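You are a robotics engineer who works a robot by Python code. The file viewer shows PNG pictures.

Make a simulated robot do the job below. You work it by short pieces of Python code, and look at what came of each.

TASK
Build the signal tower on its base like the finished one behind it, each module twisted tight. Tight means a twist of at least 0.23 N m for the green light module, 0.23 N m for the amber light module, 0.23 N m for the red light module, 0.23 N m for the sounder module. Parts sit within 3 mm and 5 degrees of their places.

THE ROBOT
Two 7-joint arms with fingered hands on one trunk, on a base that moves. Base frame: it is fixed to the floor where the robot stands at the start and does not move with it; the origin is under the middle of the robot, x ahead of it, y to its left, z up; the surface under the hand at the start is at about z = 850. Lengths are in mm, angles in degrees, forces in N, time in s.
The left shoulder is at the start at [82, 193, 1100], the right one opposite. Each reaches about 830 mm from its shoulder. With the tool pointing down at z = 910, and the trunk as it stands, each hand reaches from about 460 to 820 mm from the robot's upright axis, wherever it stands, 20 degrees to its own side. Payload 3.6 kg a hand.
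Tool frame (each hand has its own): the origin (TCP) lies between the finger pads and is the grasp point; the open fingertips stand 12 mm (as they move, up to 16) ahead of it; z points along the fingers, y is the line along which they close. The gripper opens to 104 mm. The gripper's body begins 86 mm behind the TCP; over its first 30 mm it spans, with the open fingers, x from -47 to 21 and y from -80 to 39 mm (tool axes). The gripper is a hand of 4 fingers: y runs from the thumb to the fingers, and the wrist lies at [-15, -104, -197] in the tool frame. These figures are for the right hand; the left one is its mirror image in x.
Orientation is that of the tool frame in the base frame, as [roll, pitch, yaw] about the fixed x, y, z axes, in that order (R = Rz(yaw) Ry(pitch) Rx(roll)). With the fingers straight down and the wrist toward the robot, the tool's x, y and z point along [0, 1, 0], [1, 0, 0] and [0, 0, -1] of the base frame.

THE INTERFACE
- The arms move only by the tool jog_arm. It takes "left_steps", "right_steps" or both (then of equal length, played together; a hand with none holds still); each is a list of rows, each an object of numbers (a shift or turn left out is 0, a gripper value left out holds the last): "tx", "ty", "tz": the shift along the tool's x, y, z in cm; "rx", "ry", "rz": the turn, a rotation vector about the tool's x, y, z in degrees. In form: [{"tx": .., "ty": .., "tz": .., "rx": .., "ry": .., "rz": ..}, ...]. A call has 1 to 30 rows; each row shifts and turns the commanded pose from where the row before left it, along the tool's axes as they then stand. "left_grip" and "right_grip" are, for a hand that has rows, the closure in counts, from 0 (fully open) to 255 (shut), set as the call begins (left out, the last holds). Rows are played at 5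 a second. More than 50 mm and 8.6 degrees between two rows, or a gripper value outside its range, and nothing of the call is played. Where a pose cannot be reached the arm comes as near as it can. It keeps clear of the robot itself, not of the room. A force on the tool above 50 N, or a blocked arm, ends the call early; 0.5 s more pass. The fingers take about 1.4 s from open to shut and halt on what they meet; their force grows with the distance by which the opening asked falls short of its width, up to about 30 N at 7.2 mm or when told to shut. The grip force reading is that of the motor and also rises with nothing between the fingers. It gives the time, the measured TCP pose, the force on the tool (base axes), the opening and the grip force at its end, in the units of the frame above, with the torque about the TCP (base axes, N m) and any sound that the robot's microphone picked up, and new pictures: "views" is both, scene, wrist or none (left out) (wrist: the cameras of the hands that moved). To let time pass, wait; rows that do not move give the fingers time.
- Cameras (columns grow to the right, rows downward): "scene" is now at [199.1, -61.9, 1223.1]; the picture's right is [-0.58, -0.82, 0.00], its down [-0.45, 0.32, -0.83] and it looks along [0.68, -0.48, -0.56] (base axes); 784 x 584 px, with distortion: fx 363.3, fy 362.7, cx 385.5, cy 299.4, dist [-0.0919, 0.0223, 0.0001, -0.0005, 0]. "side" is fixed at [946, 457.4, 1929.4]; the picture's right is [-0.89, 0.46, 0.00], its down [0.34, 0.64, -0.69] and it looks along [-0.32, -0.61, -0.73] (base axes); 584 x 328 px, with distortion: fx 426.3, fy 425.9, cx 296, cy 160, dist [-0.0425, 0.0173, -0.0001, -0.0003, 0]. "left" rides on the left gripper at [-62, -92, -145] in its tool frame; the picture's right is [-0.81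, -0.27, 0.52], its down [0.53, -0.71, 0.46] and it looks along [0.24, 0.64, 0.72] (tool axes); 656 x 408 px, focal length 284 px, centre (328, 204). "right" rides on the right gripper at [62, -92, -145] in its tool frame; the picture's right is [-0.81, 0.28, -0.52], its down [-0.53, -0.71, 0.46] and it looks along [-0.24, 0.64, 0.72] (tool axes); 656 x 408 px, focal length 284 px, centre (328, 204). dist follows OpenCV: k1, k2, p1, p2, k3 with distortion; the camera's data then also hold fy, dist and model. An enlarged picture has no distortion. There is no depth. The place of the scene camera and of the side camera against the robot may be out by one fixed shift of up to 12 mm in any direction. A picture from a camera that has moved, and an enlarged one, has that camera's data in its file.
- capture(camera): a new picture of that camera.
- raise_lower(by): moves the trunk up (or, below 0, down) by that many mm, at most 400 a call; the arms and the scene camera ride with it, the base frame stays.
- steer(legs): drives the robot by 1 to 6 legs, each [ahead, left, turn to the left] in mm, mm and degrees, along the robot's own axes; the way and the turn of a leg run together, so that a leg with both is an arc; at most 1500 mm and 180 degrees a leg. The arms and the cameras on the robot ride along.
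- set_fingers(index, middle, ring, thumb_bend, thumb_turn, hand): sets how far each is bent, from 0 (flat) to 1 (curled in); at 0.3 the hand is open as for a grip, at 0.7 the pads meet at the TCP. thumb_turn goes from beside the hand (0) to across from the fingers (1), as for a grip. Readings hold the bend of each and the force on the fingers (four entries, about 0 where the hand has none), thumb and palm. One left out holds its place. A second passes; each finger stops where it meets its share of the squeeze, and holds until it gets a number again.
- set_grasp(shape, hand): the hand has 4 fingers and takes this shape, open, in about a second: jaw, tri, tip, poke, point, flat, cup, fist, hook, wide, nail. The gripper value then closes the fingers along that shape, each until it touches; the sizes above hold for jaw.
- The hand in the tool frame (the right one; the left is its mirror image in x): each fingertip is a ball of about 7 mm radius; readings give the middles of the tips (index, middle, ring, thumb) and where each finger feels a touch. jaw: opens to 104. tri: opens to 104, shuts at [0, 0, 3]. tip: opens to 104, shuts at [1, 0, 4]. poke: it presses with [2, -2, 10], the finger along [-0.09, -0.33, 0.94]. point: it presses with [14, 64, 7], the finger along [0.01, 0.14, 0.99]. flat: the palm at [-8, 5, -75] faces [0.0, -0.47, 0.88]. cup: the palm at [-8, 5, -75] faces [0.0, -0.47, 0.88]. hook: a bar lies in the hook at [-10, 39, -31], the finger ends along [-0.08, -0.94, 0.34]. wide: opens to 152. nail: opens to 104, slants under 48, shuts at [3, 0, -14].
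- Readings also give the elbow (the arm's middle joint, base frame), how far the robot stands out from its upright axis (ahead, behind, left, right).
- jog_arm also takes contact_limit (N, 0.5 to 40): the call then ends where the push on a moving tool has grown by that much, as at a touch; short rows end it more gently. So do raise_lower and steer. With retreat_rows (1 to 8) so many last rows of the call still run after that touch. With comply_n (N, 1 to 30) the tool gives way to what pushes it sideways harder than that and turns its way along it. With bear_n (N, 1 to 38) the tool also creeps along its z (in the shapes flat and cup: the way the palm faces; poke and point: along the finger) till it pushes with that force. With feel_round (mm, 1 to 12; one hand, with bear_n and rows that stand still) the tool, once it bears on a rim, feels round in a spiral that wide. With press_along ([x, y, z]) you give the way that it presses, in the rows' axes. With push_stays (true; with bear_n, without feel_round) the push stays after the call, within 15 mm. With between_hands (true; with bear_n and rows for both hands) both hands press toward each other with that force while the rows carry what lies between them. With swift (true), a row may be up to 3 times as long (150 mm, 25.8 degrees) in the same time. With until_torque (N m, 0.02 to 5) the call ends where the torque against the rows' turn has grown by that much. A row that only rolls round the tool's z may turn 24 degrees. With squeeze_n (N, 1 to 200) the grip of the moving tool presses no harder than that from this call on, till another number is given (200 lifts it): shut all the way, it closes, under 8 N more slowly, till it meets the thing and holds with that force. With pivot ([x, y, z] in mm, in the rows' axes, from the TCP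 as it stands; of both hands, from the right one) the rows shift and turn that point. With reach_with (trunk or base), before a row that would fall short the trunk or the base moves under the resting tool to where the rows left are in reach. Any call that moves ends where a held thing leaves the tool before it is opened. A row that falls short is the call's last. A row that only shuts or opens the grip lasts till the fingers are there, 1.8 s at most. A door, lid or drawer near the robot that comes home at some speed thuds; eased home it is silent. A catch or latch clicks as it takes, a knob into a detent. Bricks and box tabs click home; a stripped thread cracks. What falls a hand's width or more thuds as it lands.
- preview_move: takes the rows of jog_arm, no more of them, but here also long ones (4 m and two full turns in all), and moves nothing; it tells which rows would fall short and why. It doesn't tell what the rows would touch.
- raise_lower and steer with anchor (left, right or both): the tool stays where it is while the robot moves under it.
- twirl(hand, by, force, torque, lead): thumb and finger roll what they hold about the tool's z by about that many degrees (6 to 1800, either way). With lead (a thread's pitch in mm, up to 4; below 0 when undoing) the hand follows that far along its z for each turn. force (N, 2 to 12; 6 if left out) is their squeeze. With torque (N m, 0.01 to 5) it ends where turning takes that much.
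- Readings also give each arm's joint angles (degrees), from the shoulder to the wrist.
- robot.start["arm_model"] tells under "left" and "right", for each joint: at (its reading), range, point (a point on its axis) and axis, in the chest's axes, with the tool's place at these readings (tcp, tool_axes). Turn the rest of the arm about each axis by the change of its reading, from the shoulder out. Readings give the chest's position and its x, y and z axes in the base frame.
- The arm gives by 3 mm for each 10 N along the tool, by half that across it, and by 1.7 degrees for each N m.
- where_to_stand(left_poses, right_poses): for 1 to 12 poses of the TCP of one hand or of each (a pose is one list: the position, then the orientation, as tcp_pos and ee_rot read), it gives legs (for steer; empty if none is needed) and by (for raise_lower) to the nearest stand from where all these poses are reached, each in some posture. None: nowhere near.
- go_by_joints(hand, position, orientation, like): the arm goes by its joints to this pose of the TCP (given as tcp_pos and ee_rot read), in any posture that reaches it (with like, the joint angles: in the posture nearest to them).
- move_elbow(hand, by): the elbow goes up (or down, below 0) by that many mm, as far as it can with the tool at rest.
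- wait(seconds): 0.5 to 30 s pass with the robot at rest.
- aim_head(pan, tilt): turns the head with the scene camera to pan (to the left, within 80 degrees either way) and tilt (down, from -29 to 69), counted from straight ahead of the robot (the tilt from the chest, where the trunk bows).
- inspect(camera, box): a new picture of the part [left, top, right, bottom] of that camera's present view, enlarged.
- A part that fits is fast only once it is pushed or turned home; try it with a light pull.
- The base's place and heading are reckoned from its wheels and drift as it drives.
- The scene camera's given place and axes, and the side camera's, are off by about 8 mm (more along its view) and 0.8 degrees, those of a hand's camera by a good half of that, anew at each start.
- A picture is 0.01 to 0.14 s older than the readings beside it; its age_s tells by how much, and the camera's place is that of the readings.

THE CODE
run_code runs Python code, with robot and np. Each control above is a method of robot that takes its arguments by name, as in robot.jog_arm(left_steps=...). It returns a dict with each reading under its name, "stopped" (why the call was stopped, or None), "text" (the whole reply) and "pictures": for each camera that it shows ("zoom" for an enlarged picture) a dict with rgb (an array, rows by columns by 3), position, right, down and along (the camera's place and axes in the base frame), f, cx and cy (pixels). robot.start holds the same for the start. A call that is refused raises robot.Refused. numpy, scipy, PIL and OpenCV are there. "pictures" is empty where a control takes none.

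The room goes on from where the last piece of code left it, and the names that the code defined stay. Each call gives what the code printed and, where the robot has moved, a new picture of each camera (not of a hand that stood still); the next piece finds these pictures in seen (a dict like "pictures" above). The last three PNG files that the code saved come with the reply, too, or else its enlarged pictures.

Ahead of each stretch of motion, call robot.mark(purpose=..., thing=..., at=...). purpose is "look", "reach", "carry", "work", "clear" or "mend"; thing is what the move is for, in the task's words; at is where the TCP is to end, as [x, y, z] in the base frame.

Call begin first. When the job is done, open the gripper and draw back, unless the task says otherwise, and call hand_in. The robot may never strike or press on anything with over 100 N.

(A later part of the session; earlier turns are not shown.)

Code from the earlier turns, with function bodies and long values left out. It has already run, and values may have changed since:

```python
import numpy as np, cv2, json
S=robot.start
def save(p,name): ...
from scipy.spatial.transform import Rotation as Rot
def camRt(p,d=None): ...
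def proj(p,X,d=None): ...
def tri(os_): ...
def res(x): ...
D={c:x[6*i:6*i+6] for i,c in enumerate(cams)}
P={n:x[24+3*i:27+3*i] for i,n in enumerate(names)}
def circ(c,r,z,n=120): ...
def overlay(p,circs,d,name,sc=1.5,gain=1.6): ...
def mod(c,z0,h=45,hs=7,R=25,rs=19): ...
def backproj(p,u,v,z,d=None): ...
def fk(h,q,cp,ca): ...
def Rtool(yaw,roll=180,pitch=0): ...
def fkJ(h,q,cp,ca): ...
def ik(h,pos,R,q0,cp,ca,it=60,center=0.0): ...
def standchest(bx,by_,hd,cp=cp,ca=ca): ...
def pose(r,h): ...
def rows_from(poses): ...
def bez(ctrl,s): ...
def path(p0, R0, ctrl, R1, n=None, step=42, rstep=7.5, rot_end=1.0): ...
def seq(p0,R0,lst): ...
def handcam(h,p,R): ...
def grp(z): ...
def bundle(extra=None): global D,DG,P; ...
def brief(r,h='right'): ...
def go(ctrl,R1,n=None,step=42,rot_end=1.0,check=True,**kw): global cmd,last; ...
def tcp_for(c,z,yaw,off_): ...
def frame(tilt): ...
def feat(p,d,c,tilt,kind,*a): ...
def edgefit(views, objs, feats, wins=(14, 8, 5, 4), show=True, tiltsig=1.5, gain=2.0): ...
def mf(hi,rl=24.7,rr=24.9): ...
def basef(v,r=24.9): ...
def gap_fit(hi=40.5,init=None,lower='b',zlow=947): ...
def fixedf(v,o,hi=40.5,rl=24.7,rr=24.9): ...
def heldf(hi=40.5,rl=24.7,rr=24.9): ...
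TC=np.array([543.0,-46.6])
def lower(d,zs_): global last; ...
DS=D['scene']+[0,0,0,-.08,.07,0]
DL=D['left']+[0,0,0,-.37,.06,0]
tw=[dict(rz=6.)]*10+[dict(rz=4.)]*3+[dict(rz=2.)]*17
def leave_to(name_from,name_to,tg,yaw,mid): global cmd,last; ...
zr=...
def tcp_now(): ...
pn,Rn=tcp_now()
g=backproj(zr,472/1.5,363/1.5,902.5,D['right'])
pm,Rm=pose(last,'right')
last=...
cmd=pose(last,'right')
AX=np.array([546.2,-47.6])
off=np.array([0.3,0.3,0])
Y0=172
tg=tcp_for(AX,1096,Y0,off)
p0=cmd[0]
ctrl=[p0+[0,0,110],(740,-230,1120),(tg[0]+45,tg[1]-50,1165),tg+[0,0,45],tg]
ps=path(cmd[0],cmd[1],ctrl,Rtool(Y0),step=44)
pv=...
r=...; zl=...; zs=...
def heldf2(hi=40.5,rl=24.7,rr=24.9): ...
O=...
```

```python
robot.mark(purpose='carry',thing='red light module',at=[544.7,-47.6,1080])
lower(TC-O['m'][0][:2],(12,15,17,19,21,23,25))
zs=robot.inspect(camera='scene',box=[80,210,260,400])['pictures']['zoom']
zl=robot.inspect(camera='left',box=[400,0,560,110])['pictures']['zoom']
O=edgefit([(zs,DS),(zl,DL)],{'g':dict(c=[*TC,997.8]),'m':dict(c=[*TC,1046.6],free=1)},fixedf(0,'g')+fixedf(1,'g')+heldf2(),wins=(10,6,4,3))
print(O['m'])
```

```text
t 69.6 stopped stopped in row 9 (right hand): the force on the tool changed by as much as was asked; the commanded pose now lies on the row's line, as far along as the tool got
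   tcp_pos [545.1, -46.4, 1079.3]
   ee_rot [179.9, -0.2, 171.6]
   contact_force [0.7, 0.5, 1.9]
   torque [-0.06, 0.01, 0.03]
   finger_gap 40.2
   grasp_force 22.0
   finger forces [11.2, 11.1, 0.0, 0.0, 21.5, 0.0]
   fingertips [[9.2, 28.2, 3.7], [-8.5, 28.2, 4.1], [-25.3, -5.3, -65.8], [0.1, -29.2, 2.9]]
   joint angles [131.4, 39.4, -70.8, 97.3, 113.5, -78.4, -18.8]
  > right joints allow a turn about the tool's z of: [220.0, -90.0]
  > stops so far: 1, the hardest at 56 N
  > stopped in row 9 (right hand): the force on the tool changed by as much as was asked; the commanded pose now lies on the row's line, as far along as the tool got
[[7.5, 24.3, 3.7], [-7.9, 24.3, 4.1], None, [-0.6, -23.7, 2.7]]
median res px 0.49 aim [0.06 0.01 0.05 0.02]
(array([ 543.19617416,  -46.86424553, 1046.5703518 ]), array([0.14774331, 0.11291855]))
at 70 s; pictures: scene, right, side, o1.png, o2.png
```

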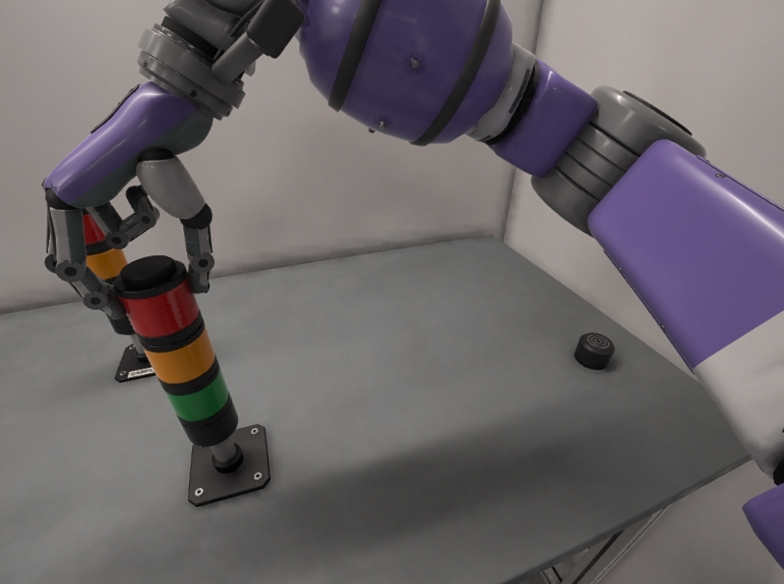

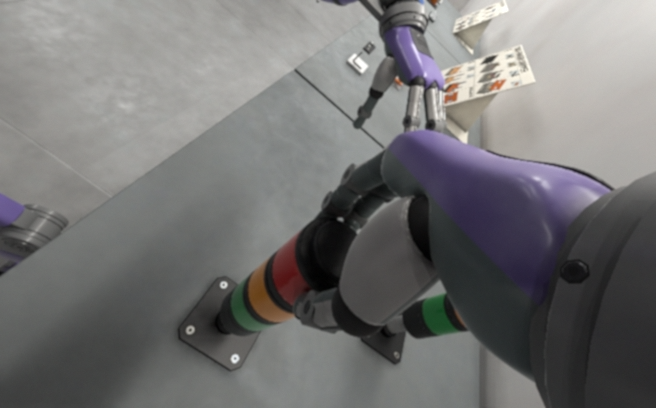

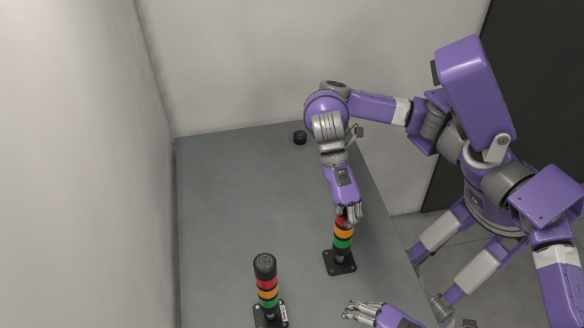

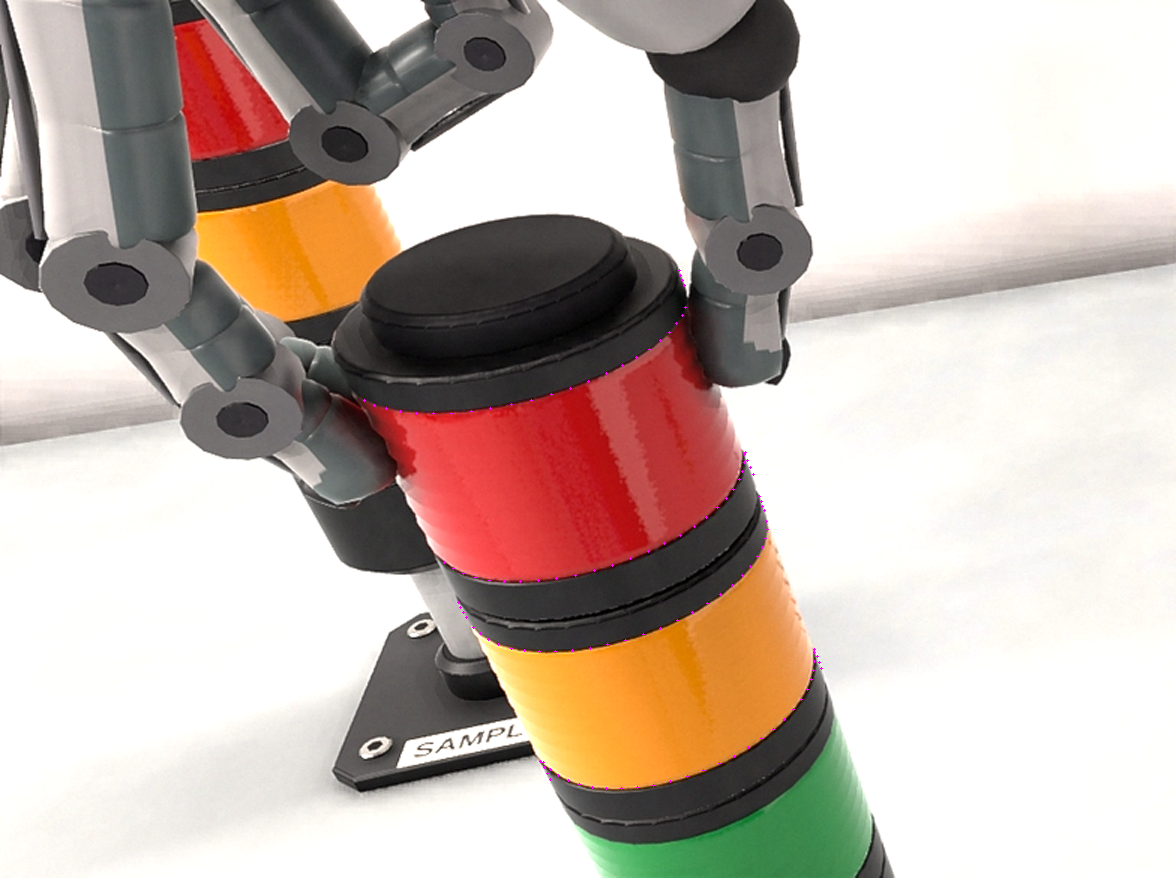

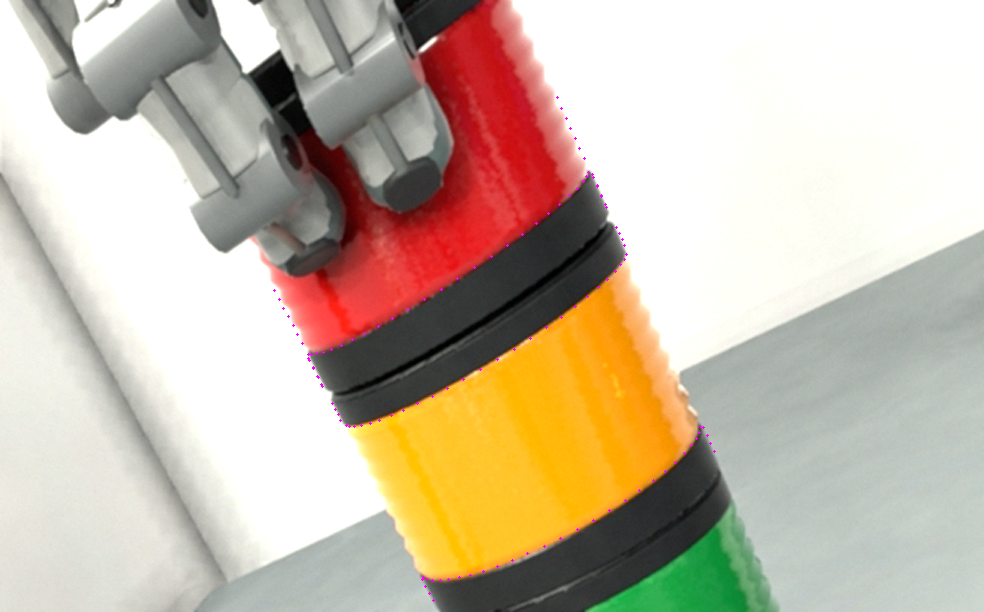

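```python
pv=robot.preview_move(right_steps=tw)['text'];print(pv)
if pv.startswith('every'):
    robot.mark(purpose='work',thing='red light module',at=[545.5,-46.5,1078])
    last=robot.jog_arm(right_steps=tw,pivot=[0.0,0.4,0],bear_n=5,until_torque=0.36); brief(last); print(last['right_touch'])
    zl=robot.inspect(camera='left',box=[400,0,560,110])['pictures']['zoom']
```

```text
every row is in reach
right fingertips at the last pose, as now bent (base frame): [[575.0, -49.0, 1075.0], [567.0, -66.0, 1075.0], [531.0, -67.0, 1145.0], [519.0, -34.0, 1077.0]]
t 76.5 stopped stopped in row 26 (right hand): the torque grew by the amount asked; the commanded pose is now the measured one
   tcp_pos [545.5, -45.2, 1080.0]
   ee_rot [179.7, -0.4, 77.8]
   contact_force [0.5, -1.1, 1.7]
   torque [-0.01, -0.01, 0.29]
   finger_gap 38.8
   grasp_force 22.1
   finger forces [11.7, 10.1, 0.1, 0.0, 20.3, 0.0]
   fingertips [[10.9, 27.9, 4.4], [-8.5, 28.2, 4.1], [-25.3, -5.3, -65.8], [0.1, -29.2, 2.9]]
   joint angles [146.7, 29.7, -84.0, 114.3, 79.4, -101.2, 93.4]
  > right joints allow a turn about the tool's z of: [120.0, -190.0]
  > stops so far: 1, the hardest at 56 N
  > stopped in row 26 (right hand): the torque grew by the amount asked; the commanded pose is now the measured one
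[[6.9, 23.2, 4.2], [-6.6, 24.3, 3.9], None, [0.5, -24.4, 2.4]]
at 76 s; pictures: scene, right, side, 131_zoom.png
```

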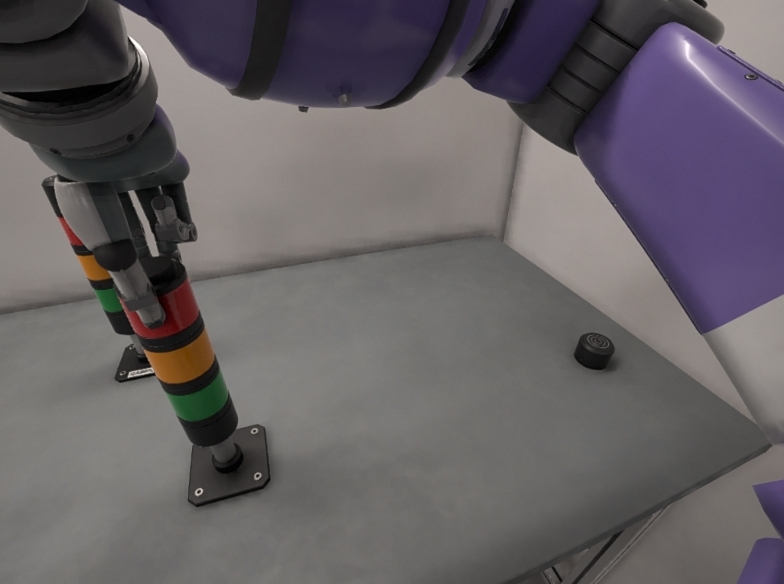

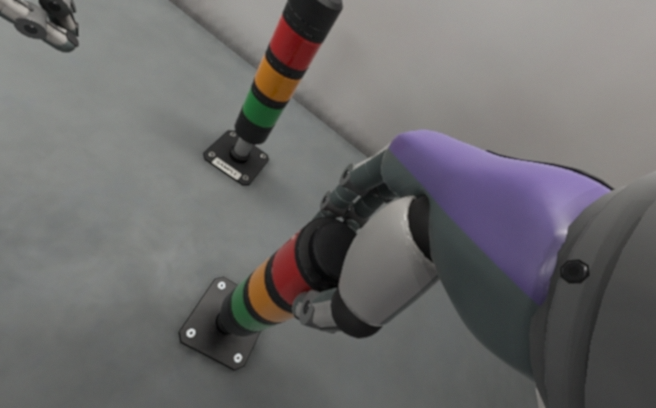

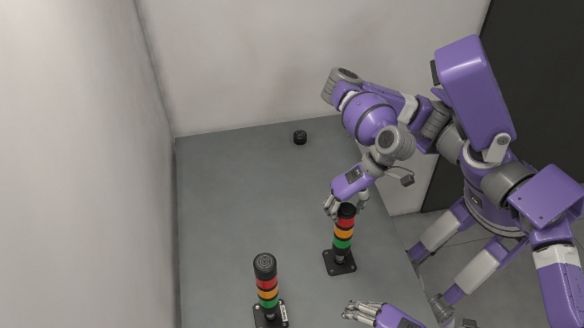

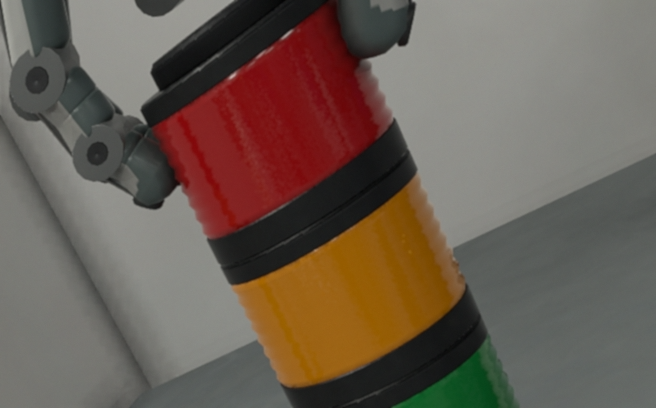

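```python
tg=tcp_for(P['S']+[.5,0,0],907,70,[0.3,-0.8])
if leave_to('red light module','sounder module',tg,70,[(500,-400,1120),(tg[0],tg[1],1020),(tg[0],tg[1],970)]):
    zr=robot.inspect(camera='right',box=[200,170,420,330])['pictures']['zoom']
    overlay(zr,[circ(P['S'],25,848.5),circ(P['S'],21,881.8)],D['right'],'o1.png')
    print(last['right_elbow'])
```

```text
[[546.0, -45.0, 1080.0], [545.0, -46.0, 1103.0], [543.0, -60.0, 1125.0], [539.0, -87.0, 1135.0], [533.0, -119.0, 1137.0], [526.0, -154.0, 1135.0], [518.0, -190.0, 1131.0], [510.0, -227.0, 1123.0], [500.0, -265.0, 1114.0], [491.0, -303.0, 1103.0], [480.0, -341.0, 1091.0], [470.0, -377.0, 1077.0], [459.0, -413.0, 1061.0], [448.0, -446.0, 1044.0], [437.0, -476.0, 1025.0], [427.0, -503.0, 1004.0], [418.0, -524.0, 981.0], [411.0, -538.0, 955.0], [408.0, -543.0, 930.0], [408.0, -544.0, 907.0]]
every row is in reach
right fingertips at the last pose, as now bent (base frame): [[433.0, -544.0, 902.0], [426.0, -562.0, 902.0], [390.0, -565.0, 972.0], [376.0, -533.0, 903.0]]
83.8 None
t 82.1 stopped None
   tcp_pos [404.2, -543.2, 906.1]
   ee_rot [-179.6, 0.1, 69.6]
   contact_force [-1.2, 0.0, 0.2]
   torque [0.01, 0.0, 0.01]
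   finger_gap 84.1
   grasp_force 0.0
   finger forces [0.0, 0.0, 0.0, 0.0, 0.0, 0.0]
   fingertips [[9.5, 49.1, 3.9], [-9.0, 48.2, 3.4], [-24.7, -7.5, -54.6], [0.4, -50.5, 2.7]]
   joint angles [140.8, 119.9, -98.7, 116.7, 73.8, -65.3, 18.8]
  > right joints allow a turn about the tool's z of: [90.0, -170.0]
  > stops so far: 1, the hardest at 56 N
[19.6, -476.2, 1053.3]
at 82 s; pictures: scene, right, side, o1.png
```

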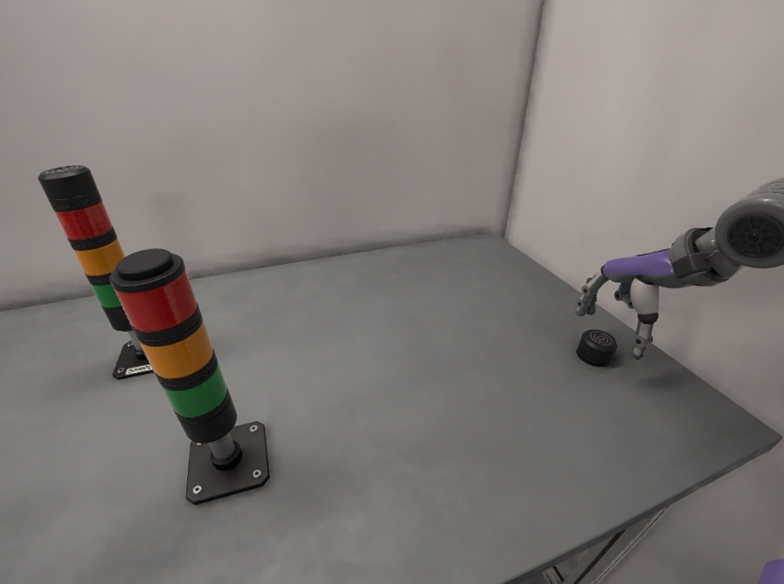

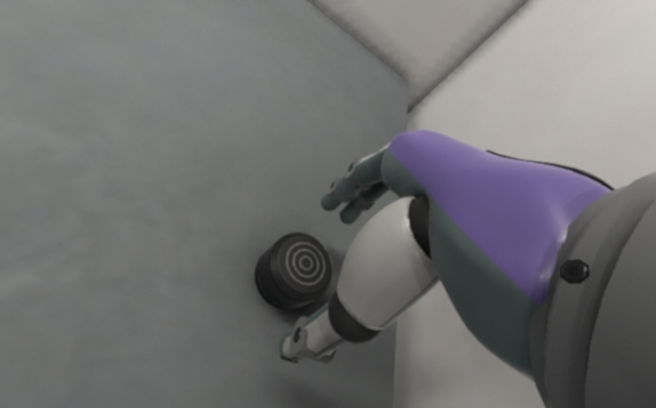

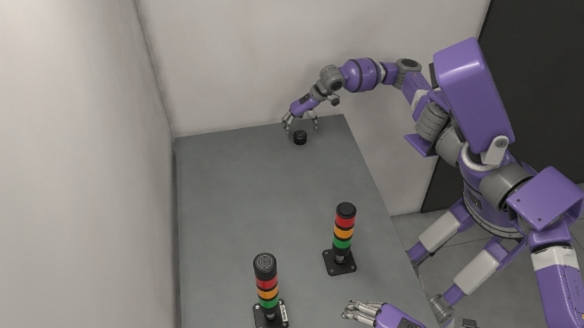

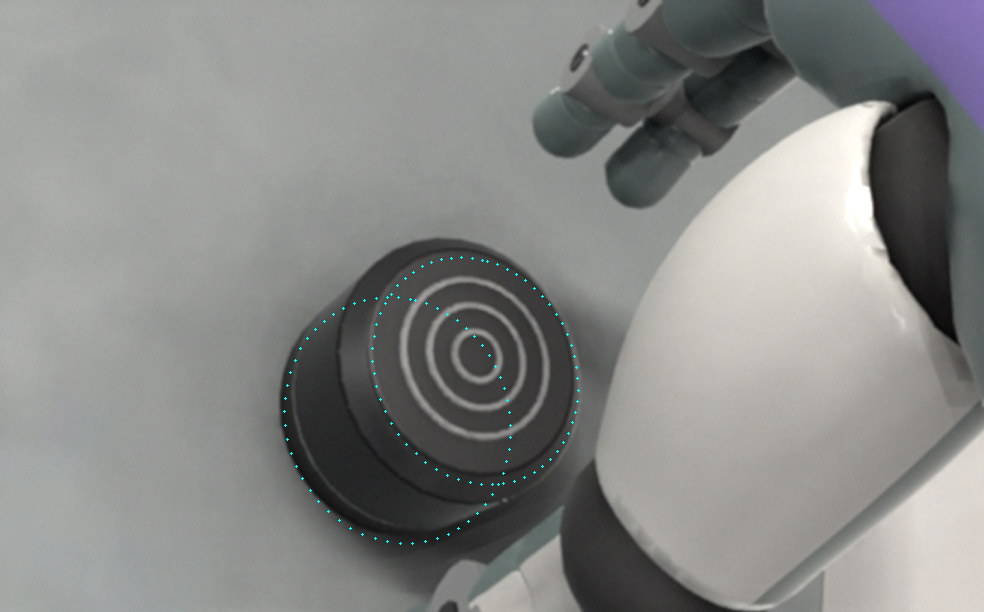

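```python
pn,Rn=tcp_now(); pm,Rm=pose(last,'right'); cmd=((pn+pm)/2,Rm)
g=backproj(zr,476/1.5,356/1.5,882,D['right']);print(g,pn)
tg=tcp_for(0.7*g[:2]+0.3*P['S'][:2],871,70,[0.3,-0.8]);print(tg)
robot.mark(purpose='reach',thing='sounder module',at=tg.tolist())
r=go([(tg[0],tg[1],892),tg],Rtool(70),n=4,contact_limit=6)
if r and not r['stopped']:
    last=robot.jog_arm(right_steps=[{},{}],right_grip=255,squeeze_n=22); brief(last); print(last['right_touch'])
```

```text
[ 408.51920298 -542.03734409  882.        ] [ 405.5969796  -544.03903149  904.19563063]
[ 408.70660115 -542.86753622  871.        ]
t 84.0 stopped None
   tcp_pos [408.3, -541.2, 871.1]
   ee_rot [179.7, 0.3, 69.7]
   contact_force [0.7, -0.3, -0.3]
   torque [0.03, 0.0, 0.01]
   finger_gap 84.1
   grasp_force 0.1
   finger forces [0.1, 0.0, 0.0, 0.0, 0.0, 0.0]
   fingertips [[9.5, 49.1, 3.9], [-9.0, 48.2, 3.4], [-24.7, -7.5, -54.6], [0.4, -50.5, 2.7]]
   joint angles [142.1, 120.4, -107.0, 116.4, 69.0, -59.1, 20.2]
  > right joints allow a turn about the tool's z of: [150.0, -180.0]
  > stops so far: 1, the hardest at 56 N
t 86.1 stopped None
   tcp_pos [408.4, -541.0, 871.3]
   ee_rot [179.7, 0.3, 69.7]
   contact_force [-0.8, -0.2, -0.7]
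   torque [0.01, -0.05, -0.02]
   finger_gap 41.7
   grasp_force 21.8
   finger forces [9.6, 7.9, 0.0, 0.0, 18.7, 0.1]
   fingertips [[8.7, 27.4, 3.8], [-9.1, 28.2, 4.0], [-25.4, -7.3, -59.1], [0.5, -30.3, 3.0]]
   joint angles [142.1, 120.4, -107.0, 116.4, 69.0, -59.1, 20.2]
  > right joints allow a turn about the tool's z of: [150.0, -180.0]
  > stops so far: 1, the hardest at 56 N
[[8.3, 22.7, 3.8], [-7.1, 24.4, 4.0], None, [-0.8, -25.2, 3.3]]
at 86 s; pictures: scene, right, side
```

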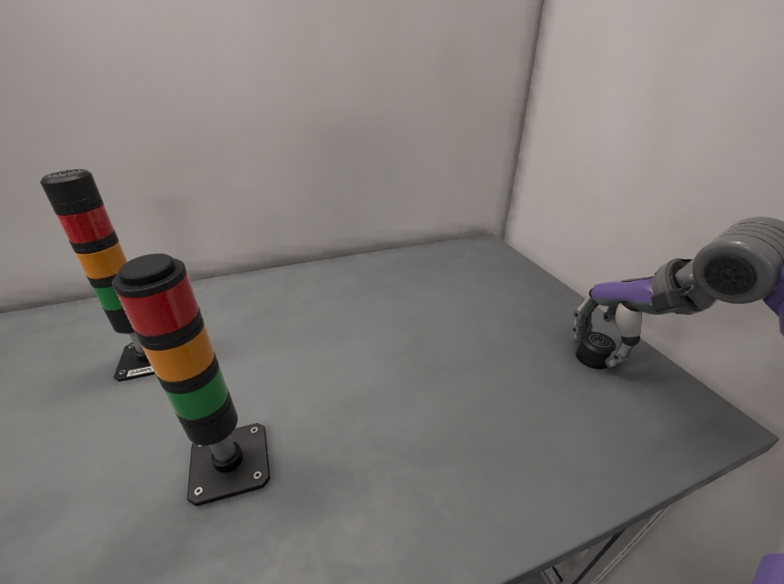

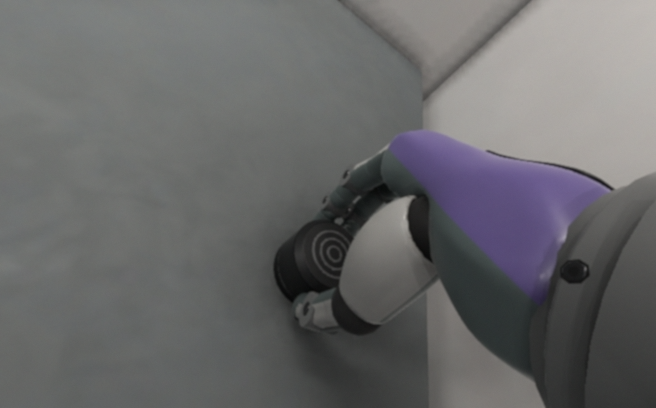

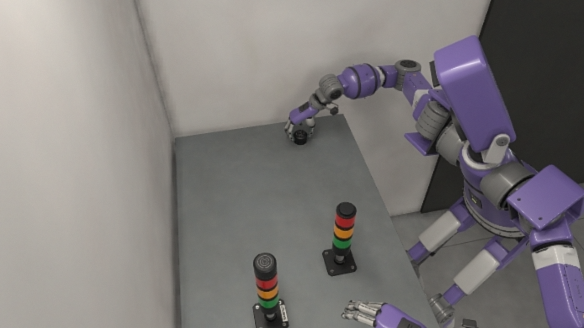

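```python
cmd=pose(last,'right'); AX=np.array([545.6,-46.6]); off=np.array([0.2,-0.4,0])
Y0=174; tg=tcp_for(AX,1128,Y0,off); p0=cmd[0]
ctrl=[p0+[0,0,120],(480,-420,1140),(tg[0],tg[1]-70,1200),tg+[0,0,50],tg]
ps=path(cmd[0],cmd[1],ctrl,Rtool(Y0),step=44)
print([(int(np.linalg.norm(p[:2]-AX)),int(p[2])) for p,_ in ps])
pv=robot.preview_move(right_steps=rows_from(ps+[(np.array([*AX,1114.]),Rtool(y)) for y in (Y0,140,110,90,80,70,66)]))['text'];print(pv)
if pv.startswith('every') and all(p[2]>=1127.9 for p,_ in ps if np.linalg.norm(p[:2]-AX)<120):
    robot.mark(purpose='carry',thing='sounder module',at=tg.tolist())
    r=go(ctrl,Rtool(Y0),step=44)
    print(last['right_touch'])
    zs=robot.inspect(camera='scene',box=[60,170,240,350])['pictures']['zoom']
    zl=robot.inspect(camera='left',box=[395,0,515,75])['pictures']['zoom']
    zr=robot.inspect(camera='right',box=[190,205,390,365])['pictures']['zoom']
```

```text
[(513, 871), (511, 894), (504, 920), (491, 948), (473, 976), (450, 1003), (422, 1029), (391, 1053), (357, 1076), (321, 1096), (283, 1113), (244, 1129), (205, 1142), (167, 1152), (130, 1160), (94, 1164), (61, 1165), (30, 1161), (7, 1149), (0, 1128)]
every row is in reach
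right fingertips at the last pose, as now bent (base frame): [[571.0, -52.0, 1113.0], [564.0, -69.0, 1113.0], [525.0, -69.0, 1176.0], [514.0, -37.0, 1115.0]]
t 90.4 stopped None
   tcp_pos [542.4, -48.4, 1130.0]
   ee_rot [179.7, 0.3, 174.0]
   contact_force [0.2, 0.8, 0.4]
   torque [-0.02, -0.01, -0.05]
   finger_gap 38.6
   grasp_force 22.3
   finger forces [11.8, 10.2, 0.0, 0.0, 21.0, 0.1]
   fingertips [[9.2, 26.5, 4.3], [-9.1, 27.1, 4.0], [-25.2, -3.9, -66.2], [1.3, -29.8, 3.1]]
   joint angles [140.4, 37.2, -73.5, 90.6, 120.9, -82.0, -22.4]
  > right joints allow a turn about the tool's z of: [160.0, -60.0]
  > stops so far: 1, the hardest at 56 N
[[8.4, 23.3, 3.9], [-6.8, 23.1, 3.9], None, [-0.5, -25.0, 2.5]]
at 90 s; pictures: scene, right, side, 146_zoom.png, 147_zoom.png, 148_zoom.png
```

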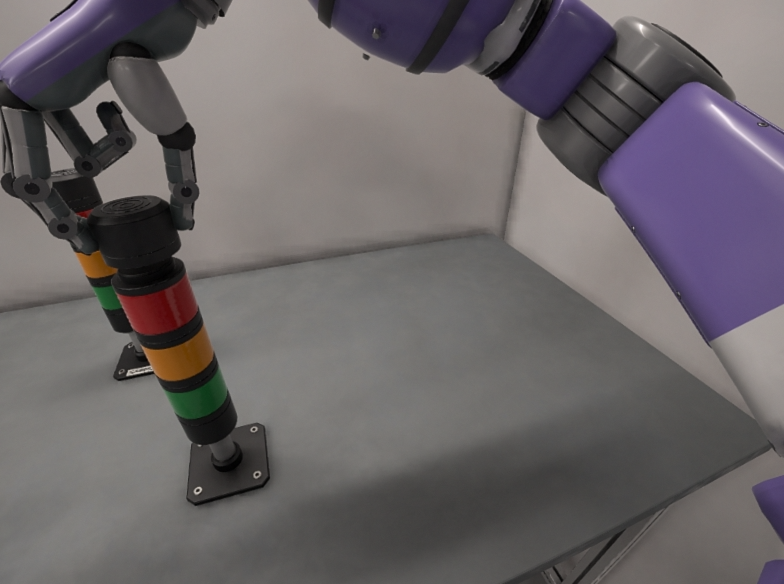

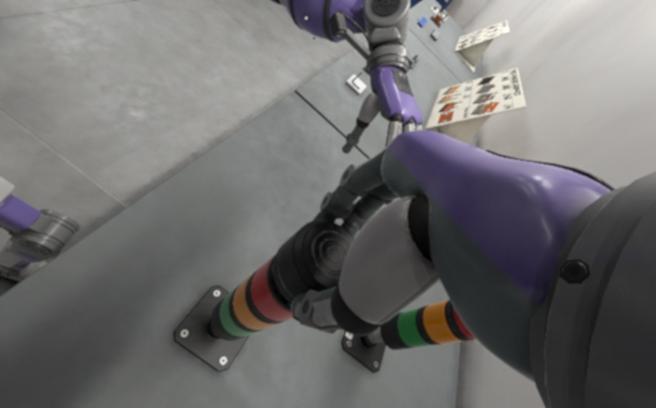

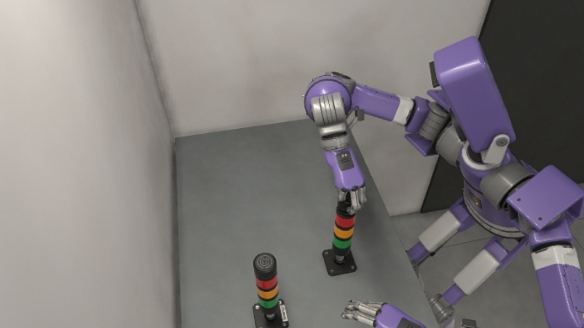

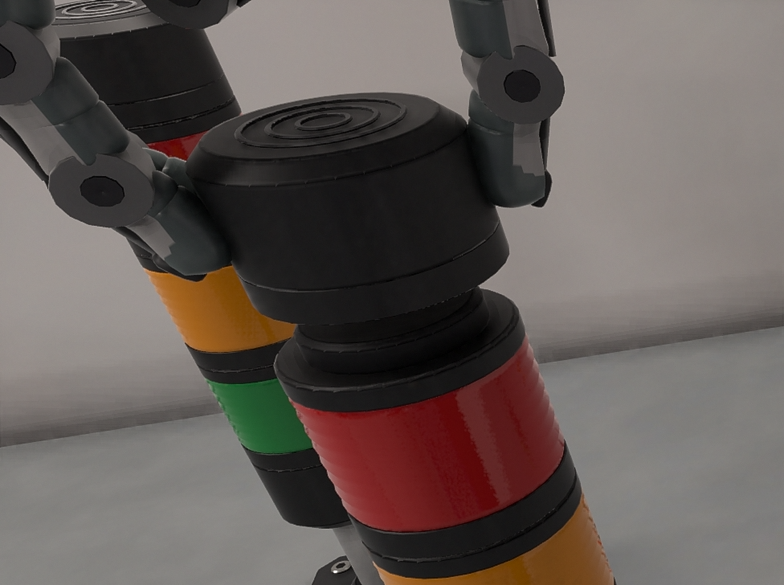

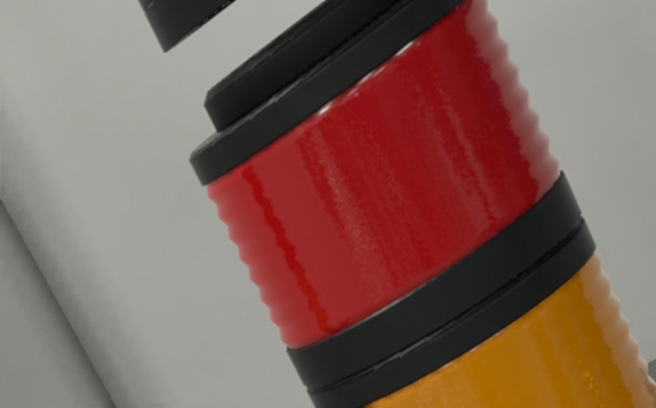

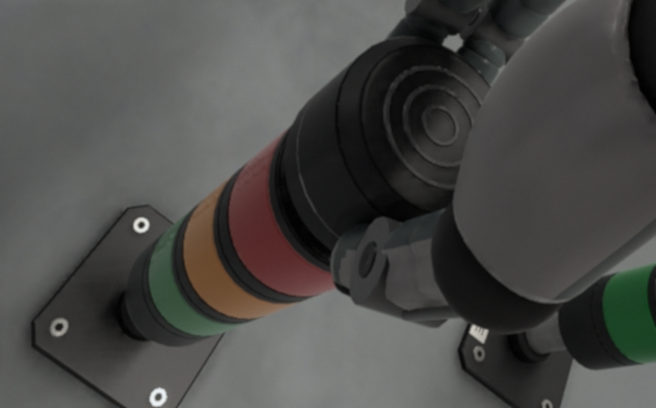

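```python
rr=24.9
fs=[(0,'g','arc',24.7,7,-80,80),(0,'g','arc',24.7,40.5,-80,80),(0,'g','sil',rr,1,6,1),(0,'g','sil',rr,41.5,45,1),(0,'g','sil',rr,41.5,45,-1),
    (1,'g','arc',24.7,7,-80,80),(1,'g','arc',24.7,40.5,-80,40),(1,'g','sil',rr,0,6,1),(1,'g','sil',rr,0,6,-1),(1,'g','sil',rr,41.2,45,-1),(1,'g','sil',rr,41.5,44.5,-1),
    (0,'m','sil',rr,1.5,12,1),(0,'m','sil',rr,1.5,9,-1),(0,'m','arc',rr,0,55,85),(0,'m','arc',rr,0,-85,-50),
    (1,'m','sil',rr,1,7,-1),(1,'m','sil',rr,1.5,6.5,-1),(1,'m','arc',rr,0,-75,-35)]
O=edgefit([(zs,DS),(zl,DL)],{'g':dict(c=[*TC,1045.6]),'m':dict(c=[541,-47.5,1108],free=1)},fs,wins=(16,10,6,4,3),tiltsig=0.3)
print(O['m'],tcp_now()[0])
```

```text
median res px 0.27 aim [ 0.12 -0.01  0.05  0.01]
(array([ 539.16067447,  -49.16661784, 1108.68984923]), array([0.09701089, 0.02858532])) [ 544.12131748  -49.05109902 1128.3209487 ]
at 90 s; pictures: o1.png, o2.png
```

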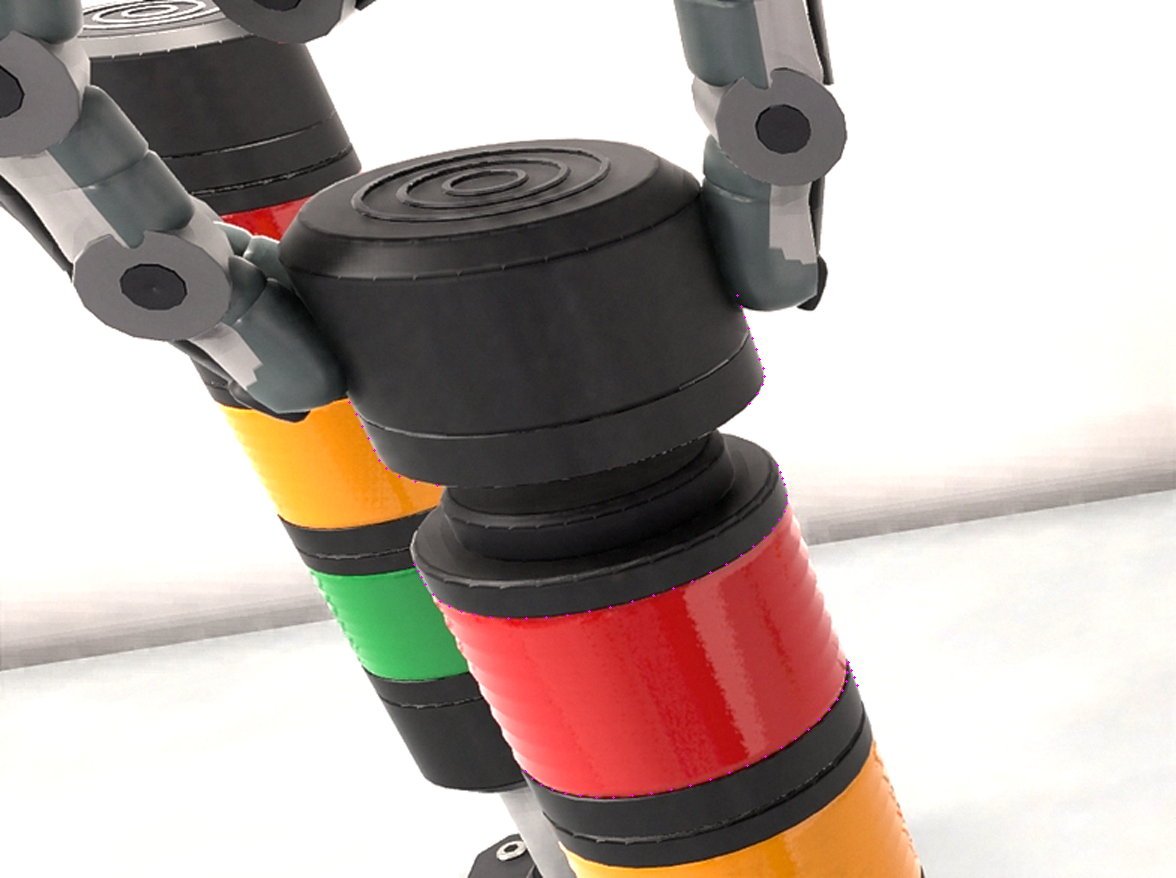

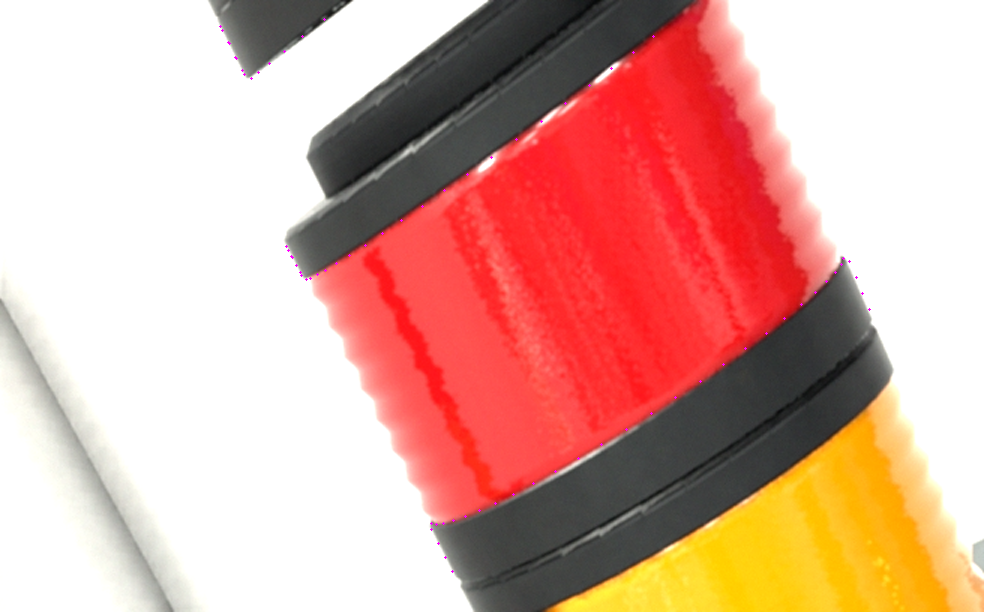

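```python
zs=robot.inspect(camera='scene',box=[60,170,240,350])['pictures']['zoom']
zl=robot.inspect(camera='left',box=[395,0,515,75])['pictures']['zoom']
O=edgefit([(zs,DS),(zl,DL)],{'g':dict(c=[*TC,1045.6]),'m':dict(c=[540,-49,1108],free=1)},fs,wins=(16,10,6,4,3),tiltsig=0.3,show=False)
print(O['m'])
dd=TC-O['m'][0][:2]
if np.linalg.norm(dd-[3.8,2.6])<2.5:
    robot.mark(purpose='carry',thing='sounder module',at=[546.2,-46,1114.5])
    p0,R0=cmd; d=np.array([dd[0],dd[1],0.])
    ps=[cmd,(p0+d*0.75+[0,0,-3],R0),(p0+d+[0,0,-6],R0)]+[(p0+d+[0,0,-z],R0) for z in (9,12,14,16,18,20,22)]
    last=robot.jog_arm(right_steps=rows_from(ps),contact_limit=5); brief(last); print(last['right_touch'])
    zs=robot.inspect(camera='scene',box=[60,170,240,350])['pictures']['zoom']
    zl=robot.inspect(camera='left',box=[395,0,515,75])['pictures']['zoom']
```

```text
median res px 0.29 aim [ 0.12 -0.01  0.05  0.01]
(array([ 539.15982028,  -49.16151358, 1108.69137688]), array([0.10567596, 0.0024234 ]))
t 92.8 stopped stopped in row 9 (right hand): the force on the tool changed by as much as was asked; the commanded pose now lies on the row's line, as far along as the tool got
   tcp_pos [546.2, -45.4, 1116.0]
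   ee_rot [179.7, 0.3, 173.9]
   contact_force [-0.7, -0.7, 2.2]
   torque [0.03, 0.03, -0.04]
   finger_gap 37.8
   grasp_force 22.6
   finger forces [11.9, 11.8, 0.0, 0.0, 21.6, 0.1]
   fingertips [[9.2, 26.5, 4.3], [-7.7, 26.6, 5.0], [-25.2, -3.9, -66.2], [0.3, -30.2, 3.1]]
   joint angles [138.5, 37.4, -73.7, 91.7, 119.4, -80.6, -22.5]
  > right joints allow a turn about the tool's z of: [170.0, -70.0]
  > stops so far: 1, the hardest at 56 N
  > stopped in row 9 (right hand): the force on the tool changed by as much as was asked; the commanded pose now lies on the row's line, as far along as the tool got
[[7.7, 23.2, 4.1], [-6.9, 23.6, 2.9], None, [-0.1, -25.4, 2.9]]
at 93 s; pictures: scene, right, side, 152_zoom.png, 154_zoom.png, 155_zoom.png
```

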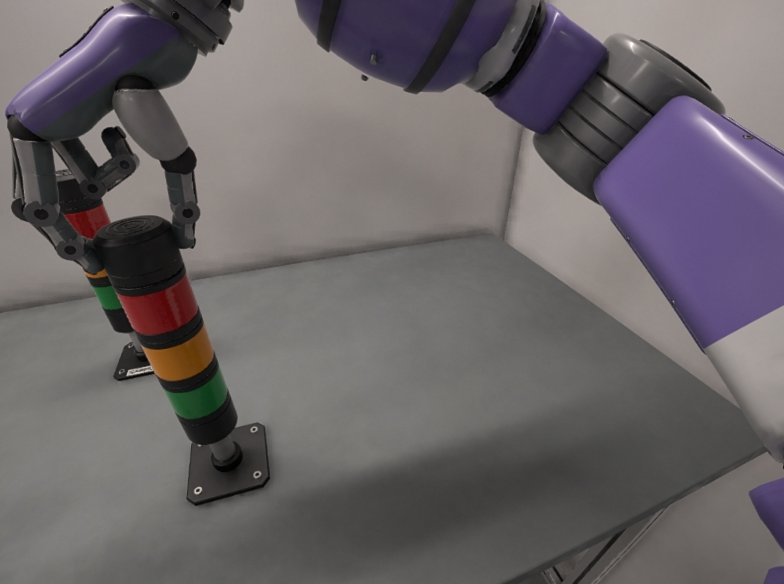

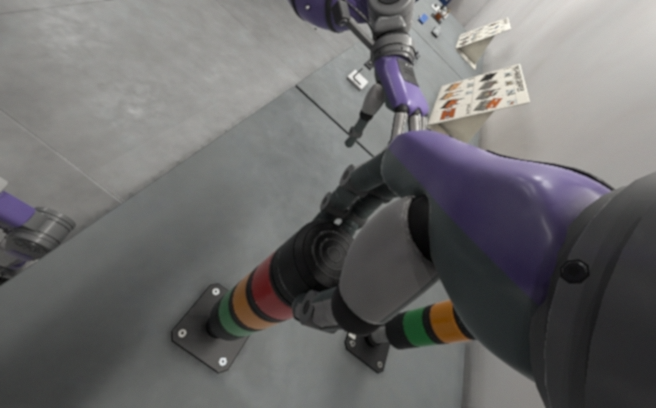

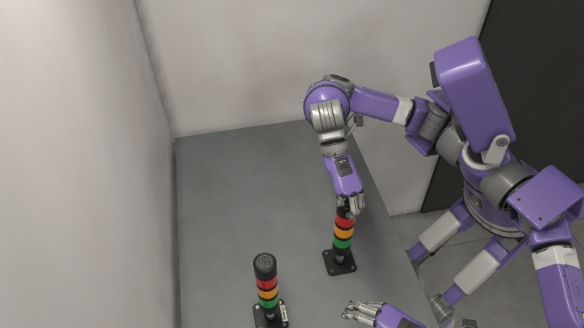

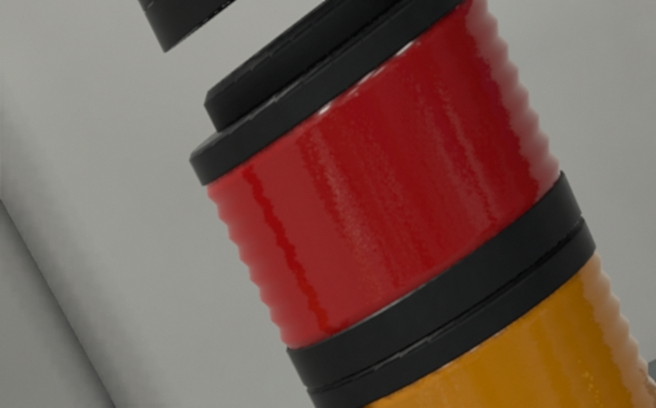

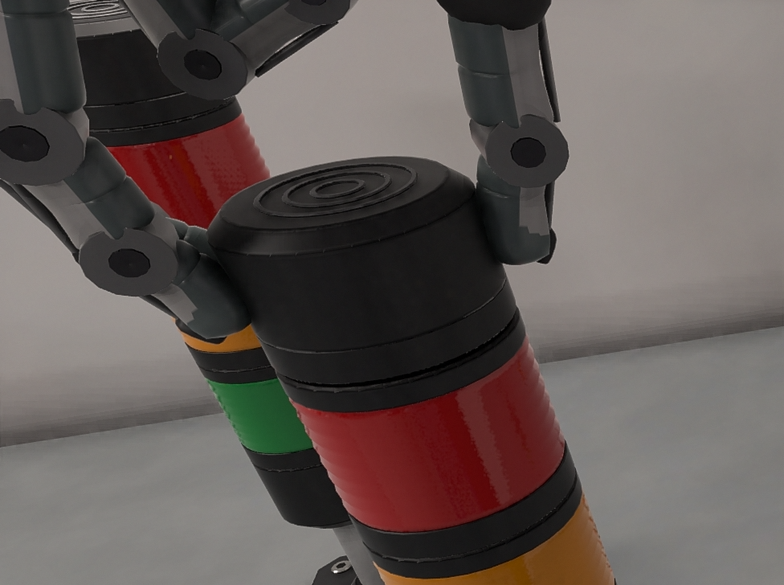

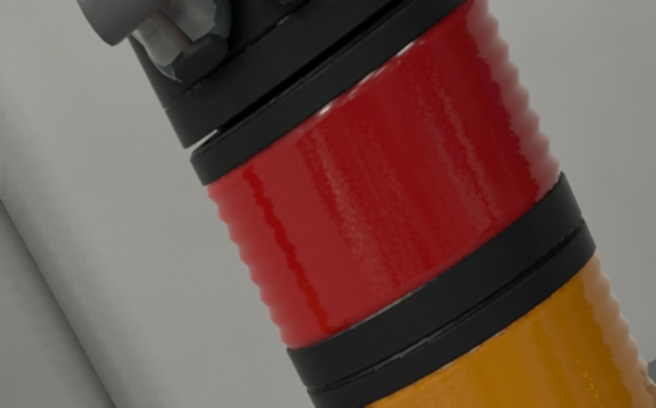

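```python
tw2=[dict(rz=6.)]*11+[dict(rz=4.)]*3+[dict(rz=2.)]*16
pv=robot.preview_move(right_steps=tw2)['text'];print(pv)
if pv.startswith('every'):
    robot.mark(purpose='work',thing='sounder module',at=[546,-46,1114])
    last=robot.jog_arm(right_steps=tw2,pivot=[0.3,-0.6,0],bear_n=5,until_torque=0.39); brief(last); print(last['right_touch'])
    zl=robot.inspect(camera='left',box=[395,0,515,75])['pictures']['zoom']
```

```text
every row is in reach
right fingertips at the last pose, as now bent (base frame): [[574.0, -50.0, 1111.0], [567.0, -65.0, 1111.0], [531.0, -68.0, 1181.0], [519.0, -33.0, 1112.0]]
t 99.8 stopped stopped in row 24 (right hand): the torque grew by the amount asked; the commanded pose is now the measured one
   tcp_pos [547.7, -45.7, 1112.8]
   ee_rot [179.9, -0.3, 79.5]
   contact_force [0.4, -0.9, -0.3]
   torque [0.01, 0.01, 0.35]
   finger_gap 37.9
   grasp_force 21.8
   finger forces [14.2, 11.0, 0.0, 0.0, 21.4, 0.1]
   fingertips [[8.0, 25.9, 4.6], [-9.3, 27.1, 4.5], [-25.2, -3.9, -66.2], [-1.9, -30.9, 2.1]]
   joint angles [156.4, 29.5, -88.7, 109.7, 86.5, -96.7, 88.6]
  > right joints allow a turn about the tool's z of: [80.0, -160.0]
  > stops so far: 1, the hardest at 56 N
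  > stopped in row 24 (right hand): the torque grew by the amount asked; the commanded pose is now the measured one
[[7.2, 23.4, 3.7], [-7.1, 23.5, 3.8], None, [-2.4, -25.6, 3.1]]
at 100 s; pictures: scene, right, side, 159_zoom.png
```

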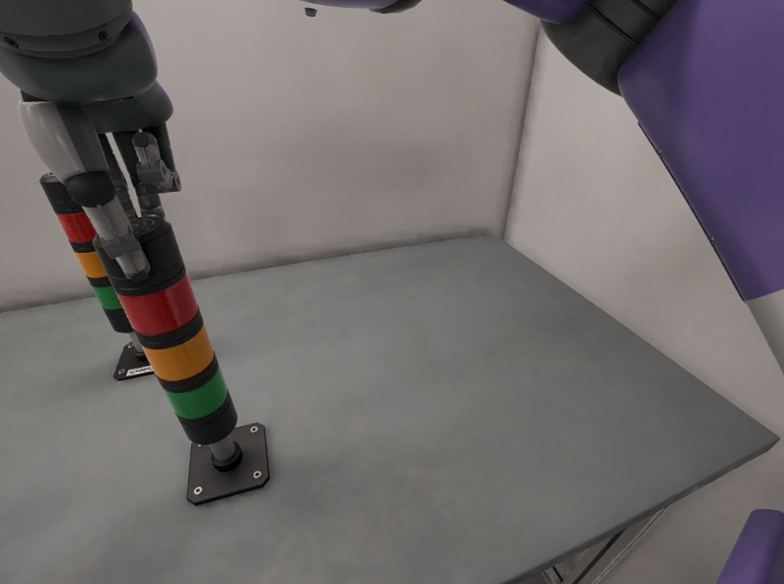

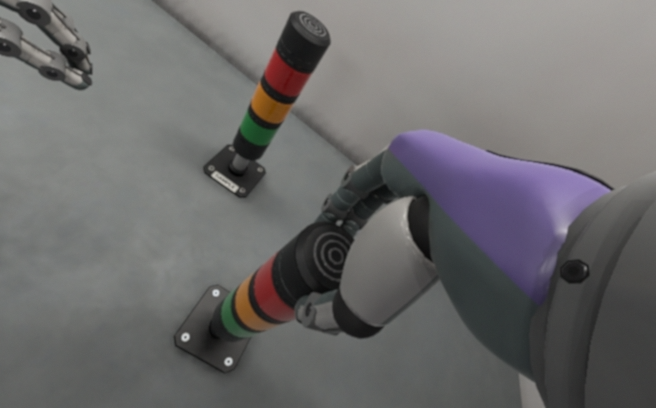

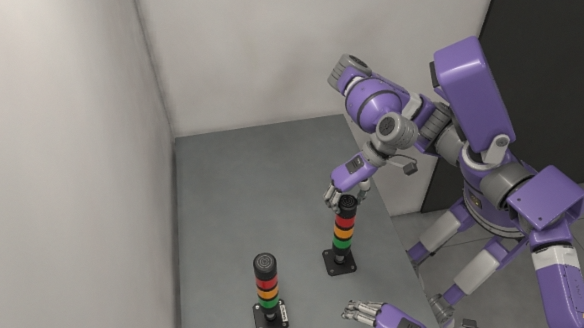

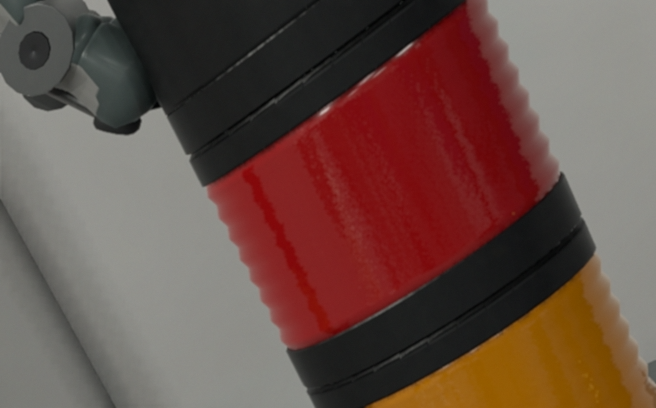

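```python
cmd=pose(last,'right'); p0=cmd[0]; tg=np.array([520,-290,1150.])
ps=path(cmd[0],cmd[1],[p0+[0,0,60],p0+[0,0,80],(535,-180,1185),tg],Rtool(85),step=44)
print(np.round([p for p,_ in ps]).tolist())
rw=rows_from(ps); pv=robot.preview_move(right_steps=rw)['text'];print(pv)
if pv.startswith('every'):
    robot.mark(purpose='clear',thing='sounder module',at=tg.tolist())
    r=robot.jog_arm(right_steps=[{}],right_grip=0); print(r['right_finger_gap'],r['stopped'])
    if r['right_finger_gap']>70:
        last=robot.jog_arm(right_steps=rw); cmd=ps[-1]; brief(last)
    zs=robot.inspect(camera='scene',box=[20,150,330,510])['pictures']['zoom']
    zl=robot.inspect(camera='left',box=[380,0,620,230])['pictures']['zoom']
    zd=robot.inspect(camera='side',box=[225,185,400,328])['pictures']['zoom']
```

```text
[[548.0, -46.0, 1113.0], [548.0, -46.0, 1136.0], [547.0, -57.0, 1164.0], [543.0, -89.0, 1177.0], [539.0, -127.0, 1179.0], [535.0, -166.0, 1176.0], [531.0, -204.0, 1171.0], [527.0, -238.0, 1164.0], [523.0, -267.0, 1157.0], [520.0, -290.0, 1150.0]]
every row is in reach
right fingertips at the last pose, as now bent (base frame): [[543.0, -285.0, 1147.0], [543.0, -302.0, 1147.0], [510.0, -316.0, 1217.0], [487.0, -289.0, 1148.0]]
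98.4 None
t 103.8 stopped None
   tcp_pos [516.9, -287.6, 1149.6]
   ee_rot [-180.0, -0.2, 84.2]
   contact_force [0.1, 0.4, 0.0]
   torque [0.0, -0.03, 0.01]
   finger_gap 99.1
   grasp_force 0.1
   finger forces [0.1, 0.0, 0.1, 0.0, 0.0, 0.1]
   fingertips [[8.7, 59.2, 3.9], [-9.7, 59.5, 3.4], [-24.9, -6.7, -54.7], [0.3, -60.2, 0.9]]
   joint angles [154.3, 68.9, -77.6, 113.8, 89.0, -100.1, 49.1]
  > right joints allow a turn about the tool's z of: [40.0, -120.0]
  > stops so far: 1, the hardest at 56 N
at 104 s; pictures: scene, right, side, 164_zoom.png, 165_zoom.png, 166_zoom.png
```

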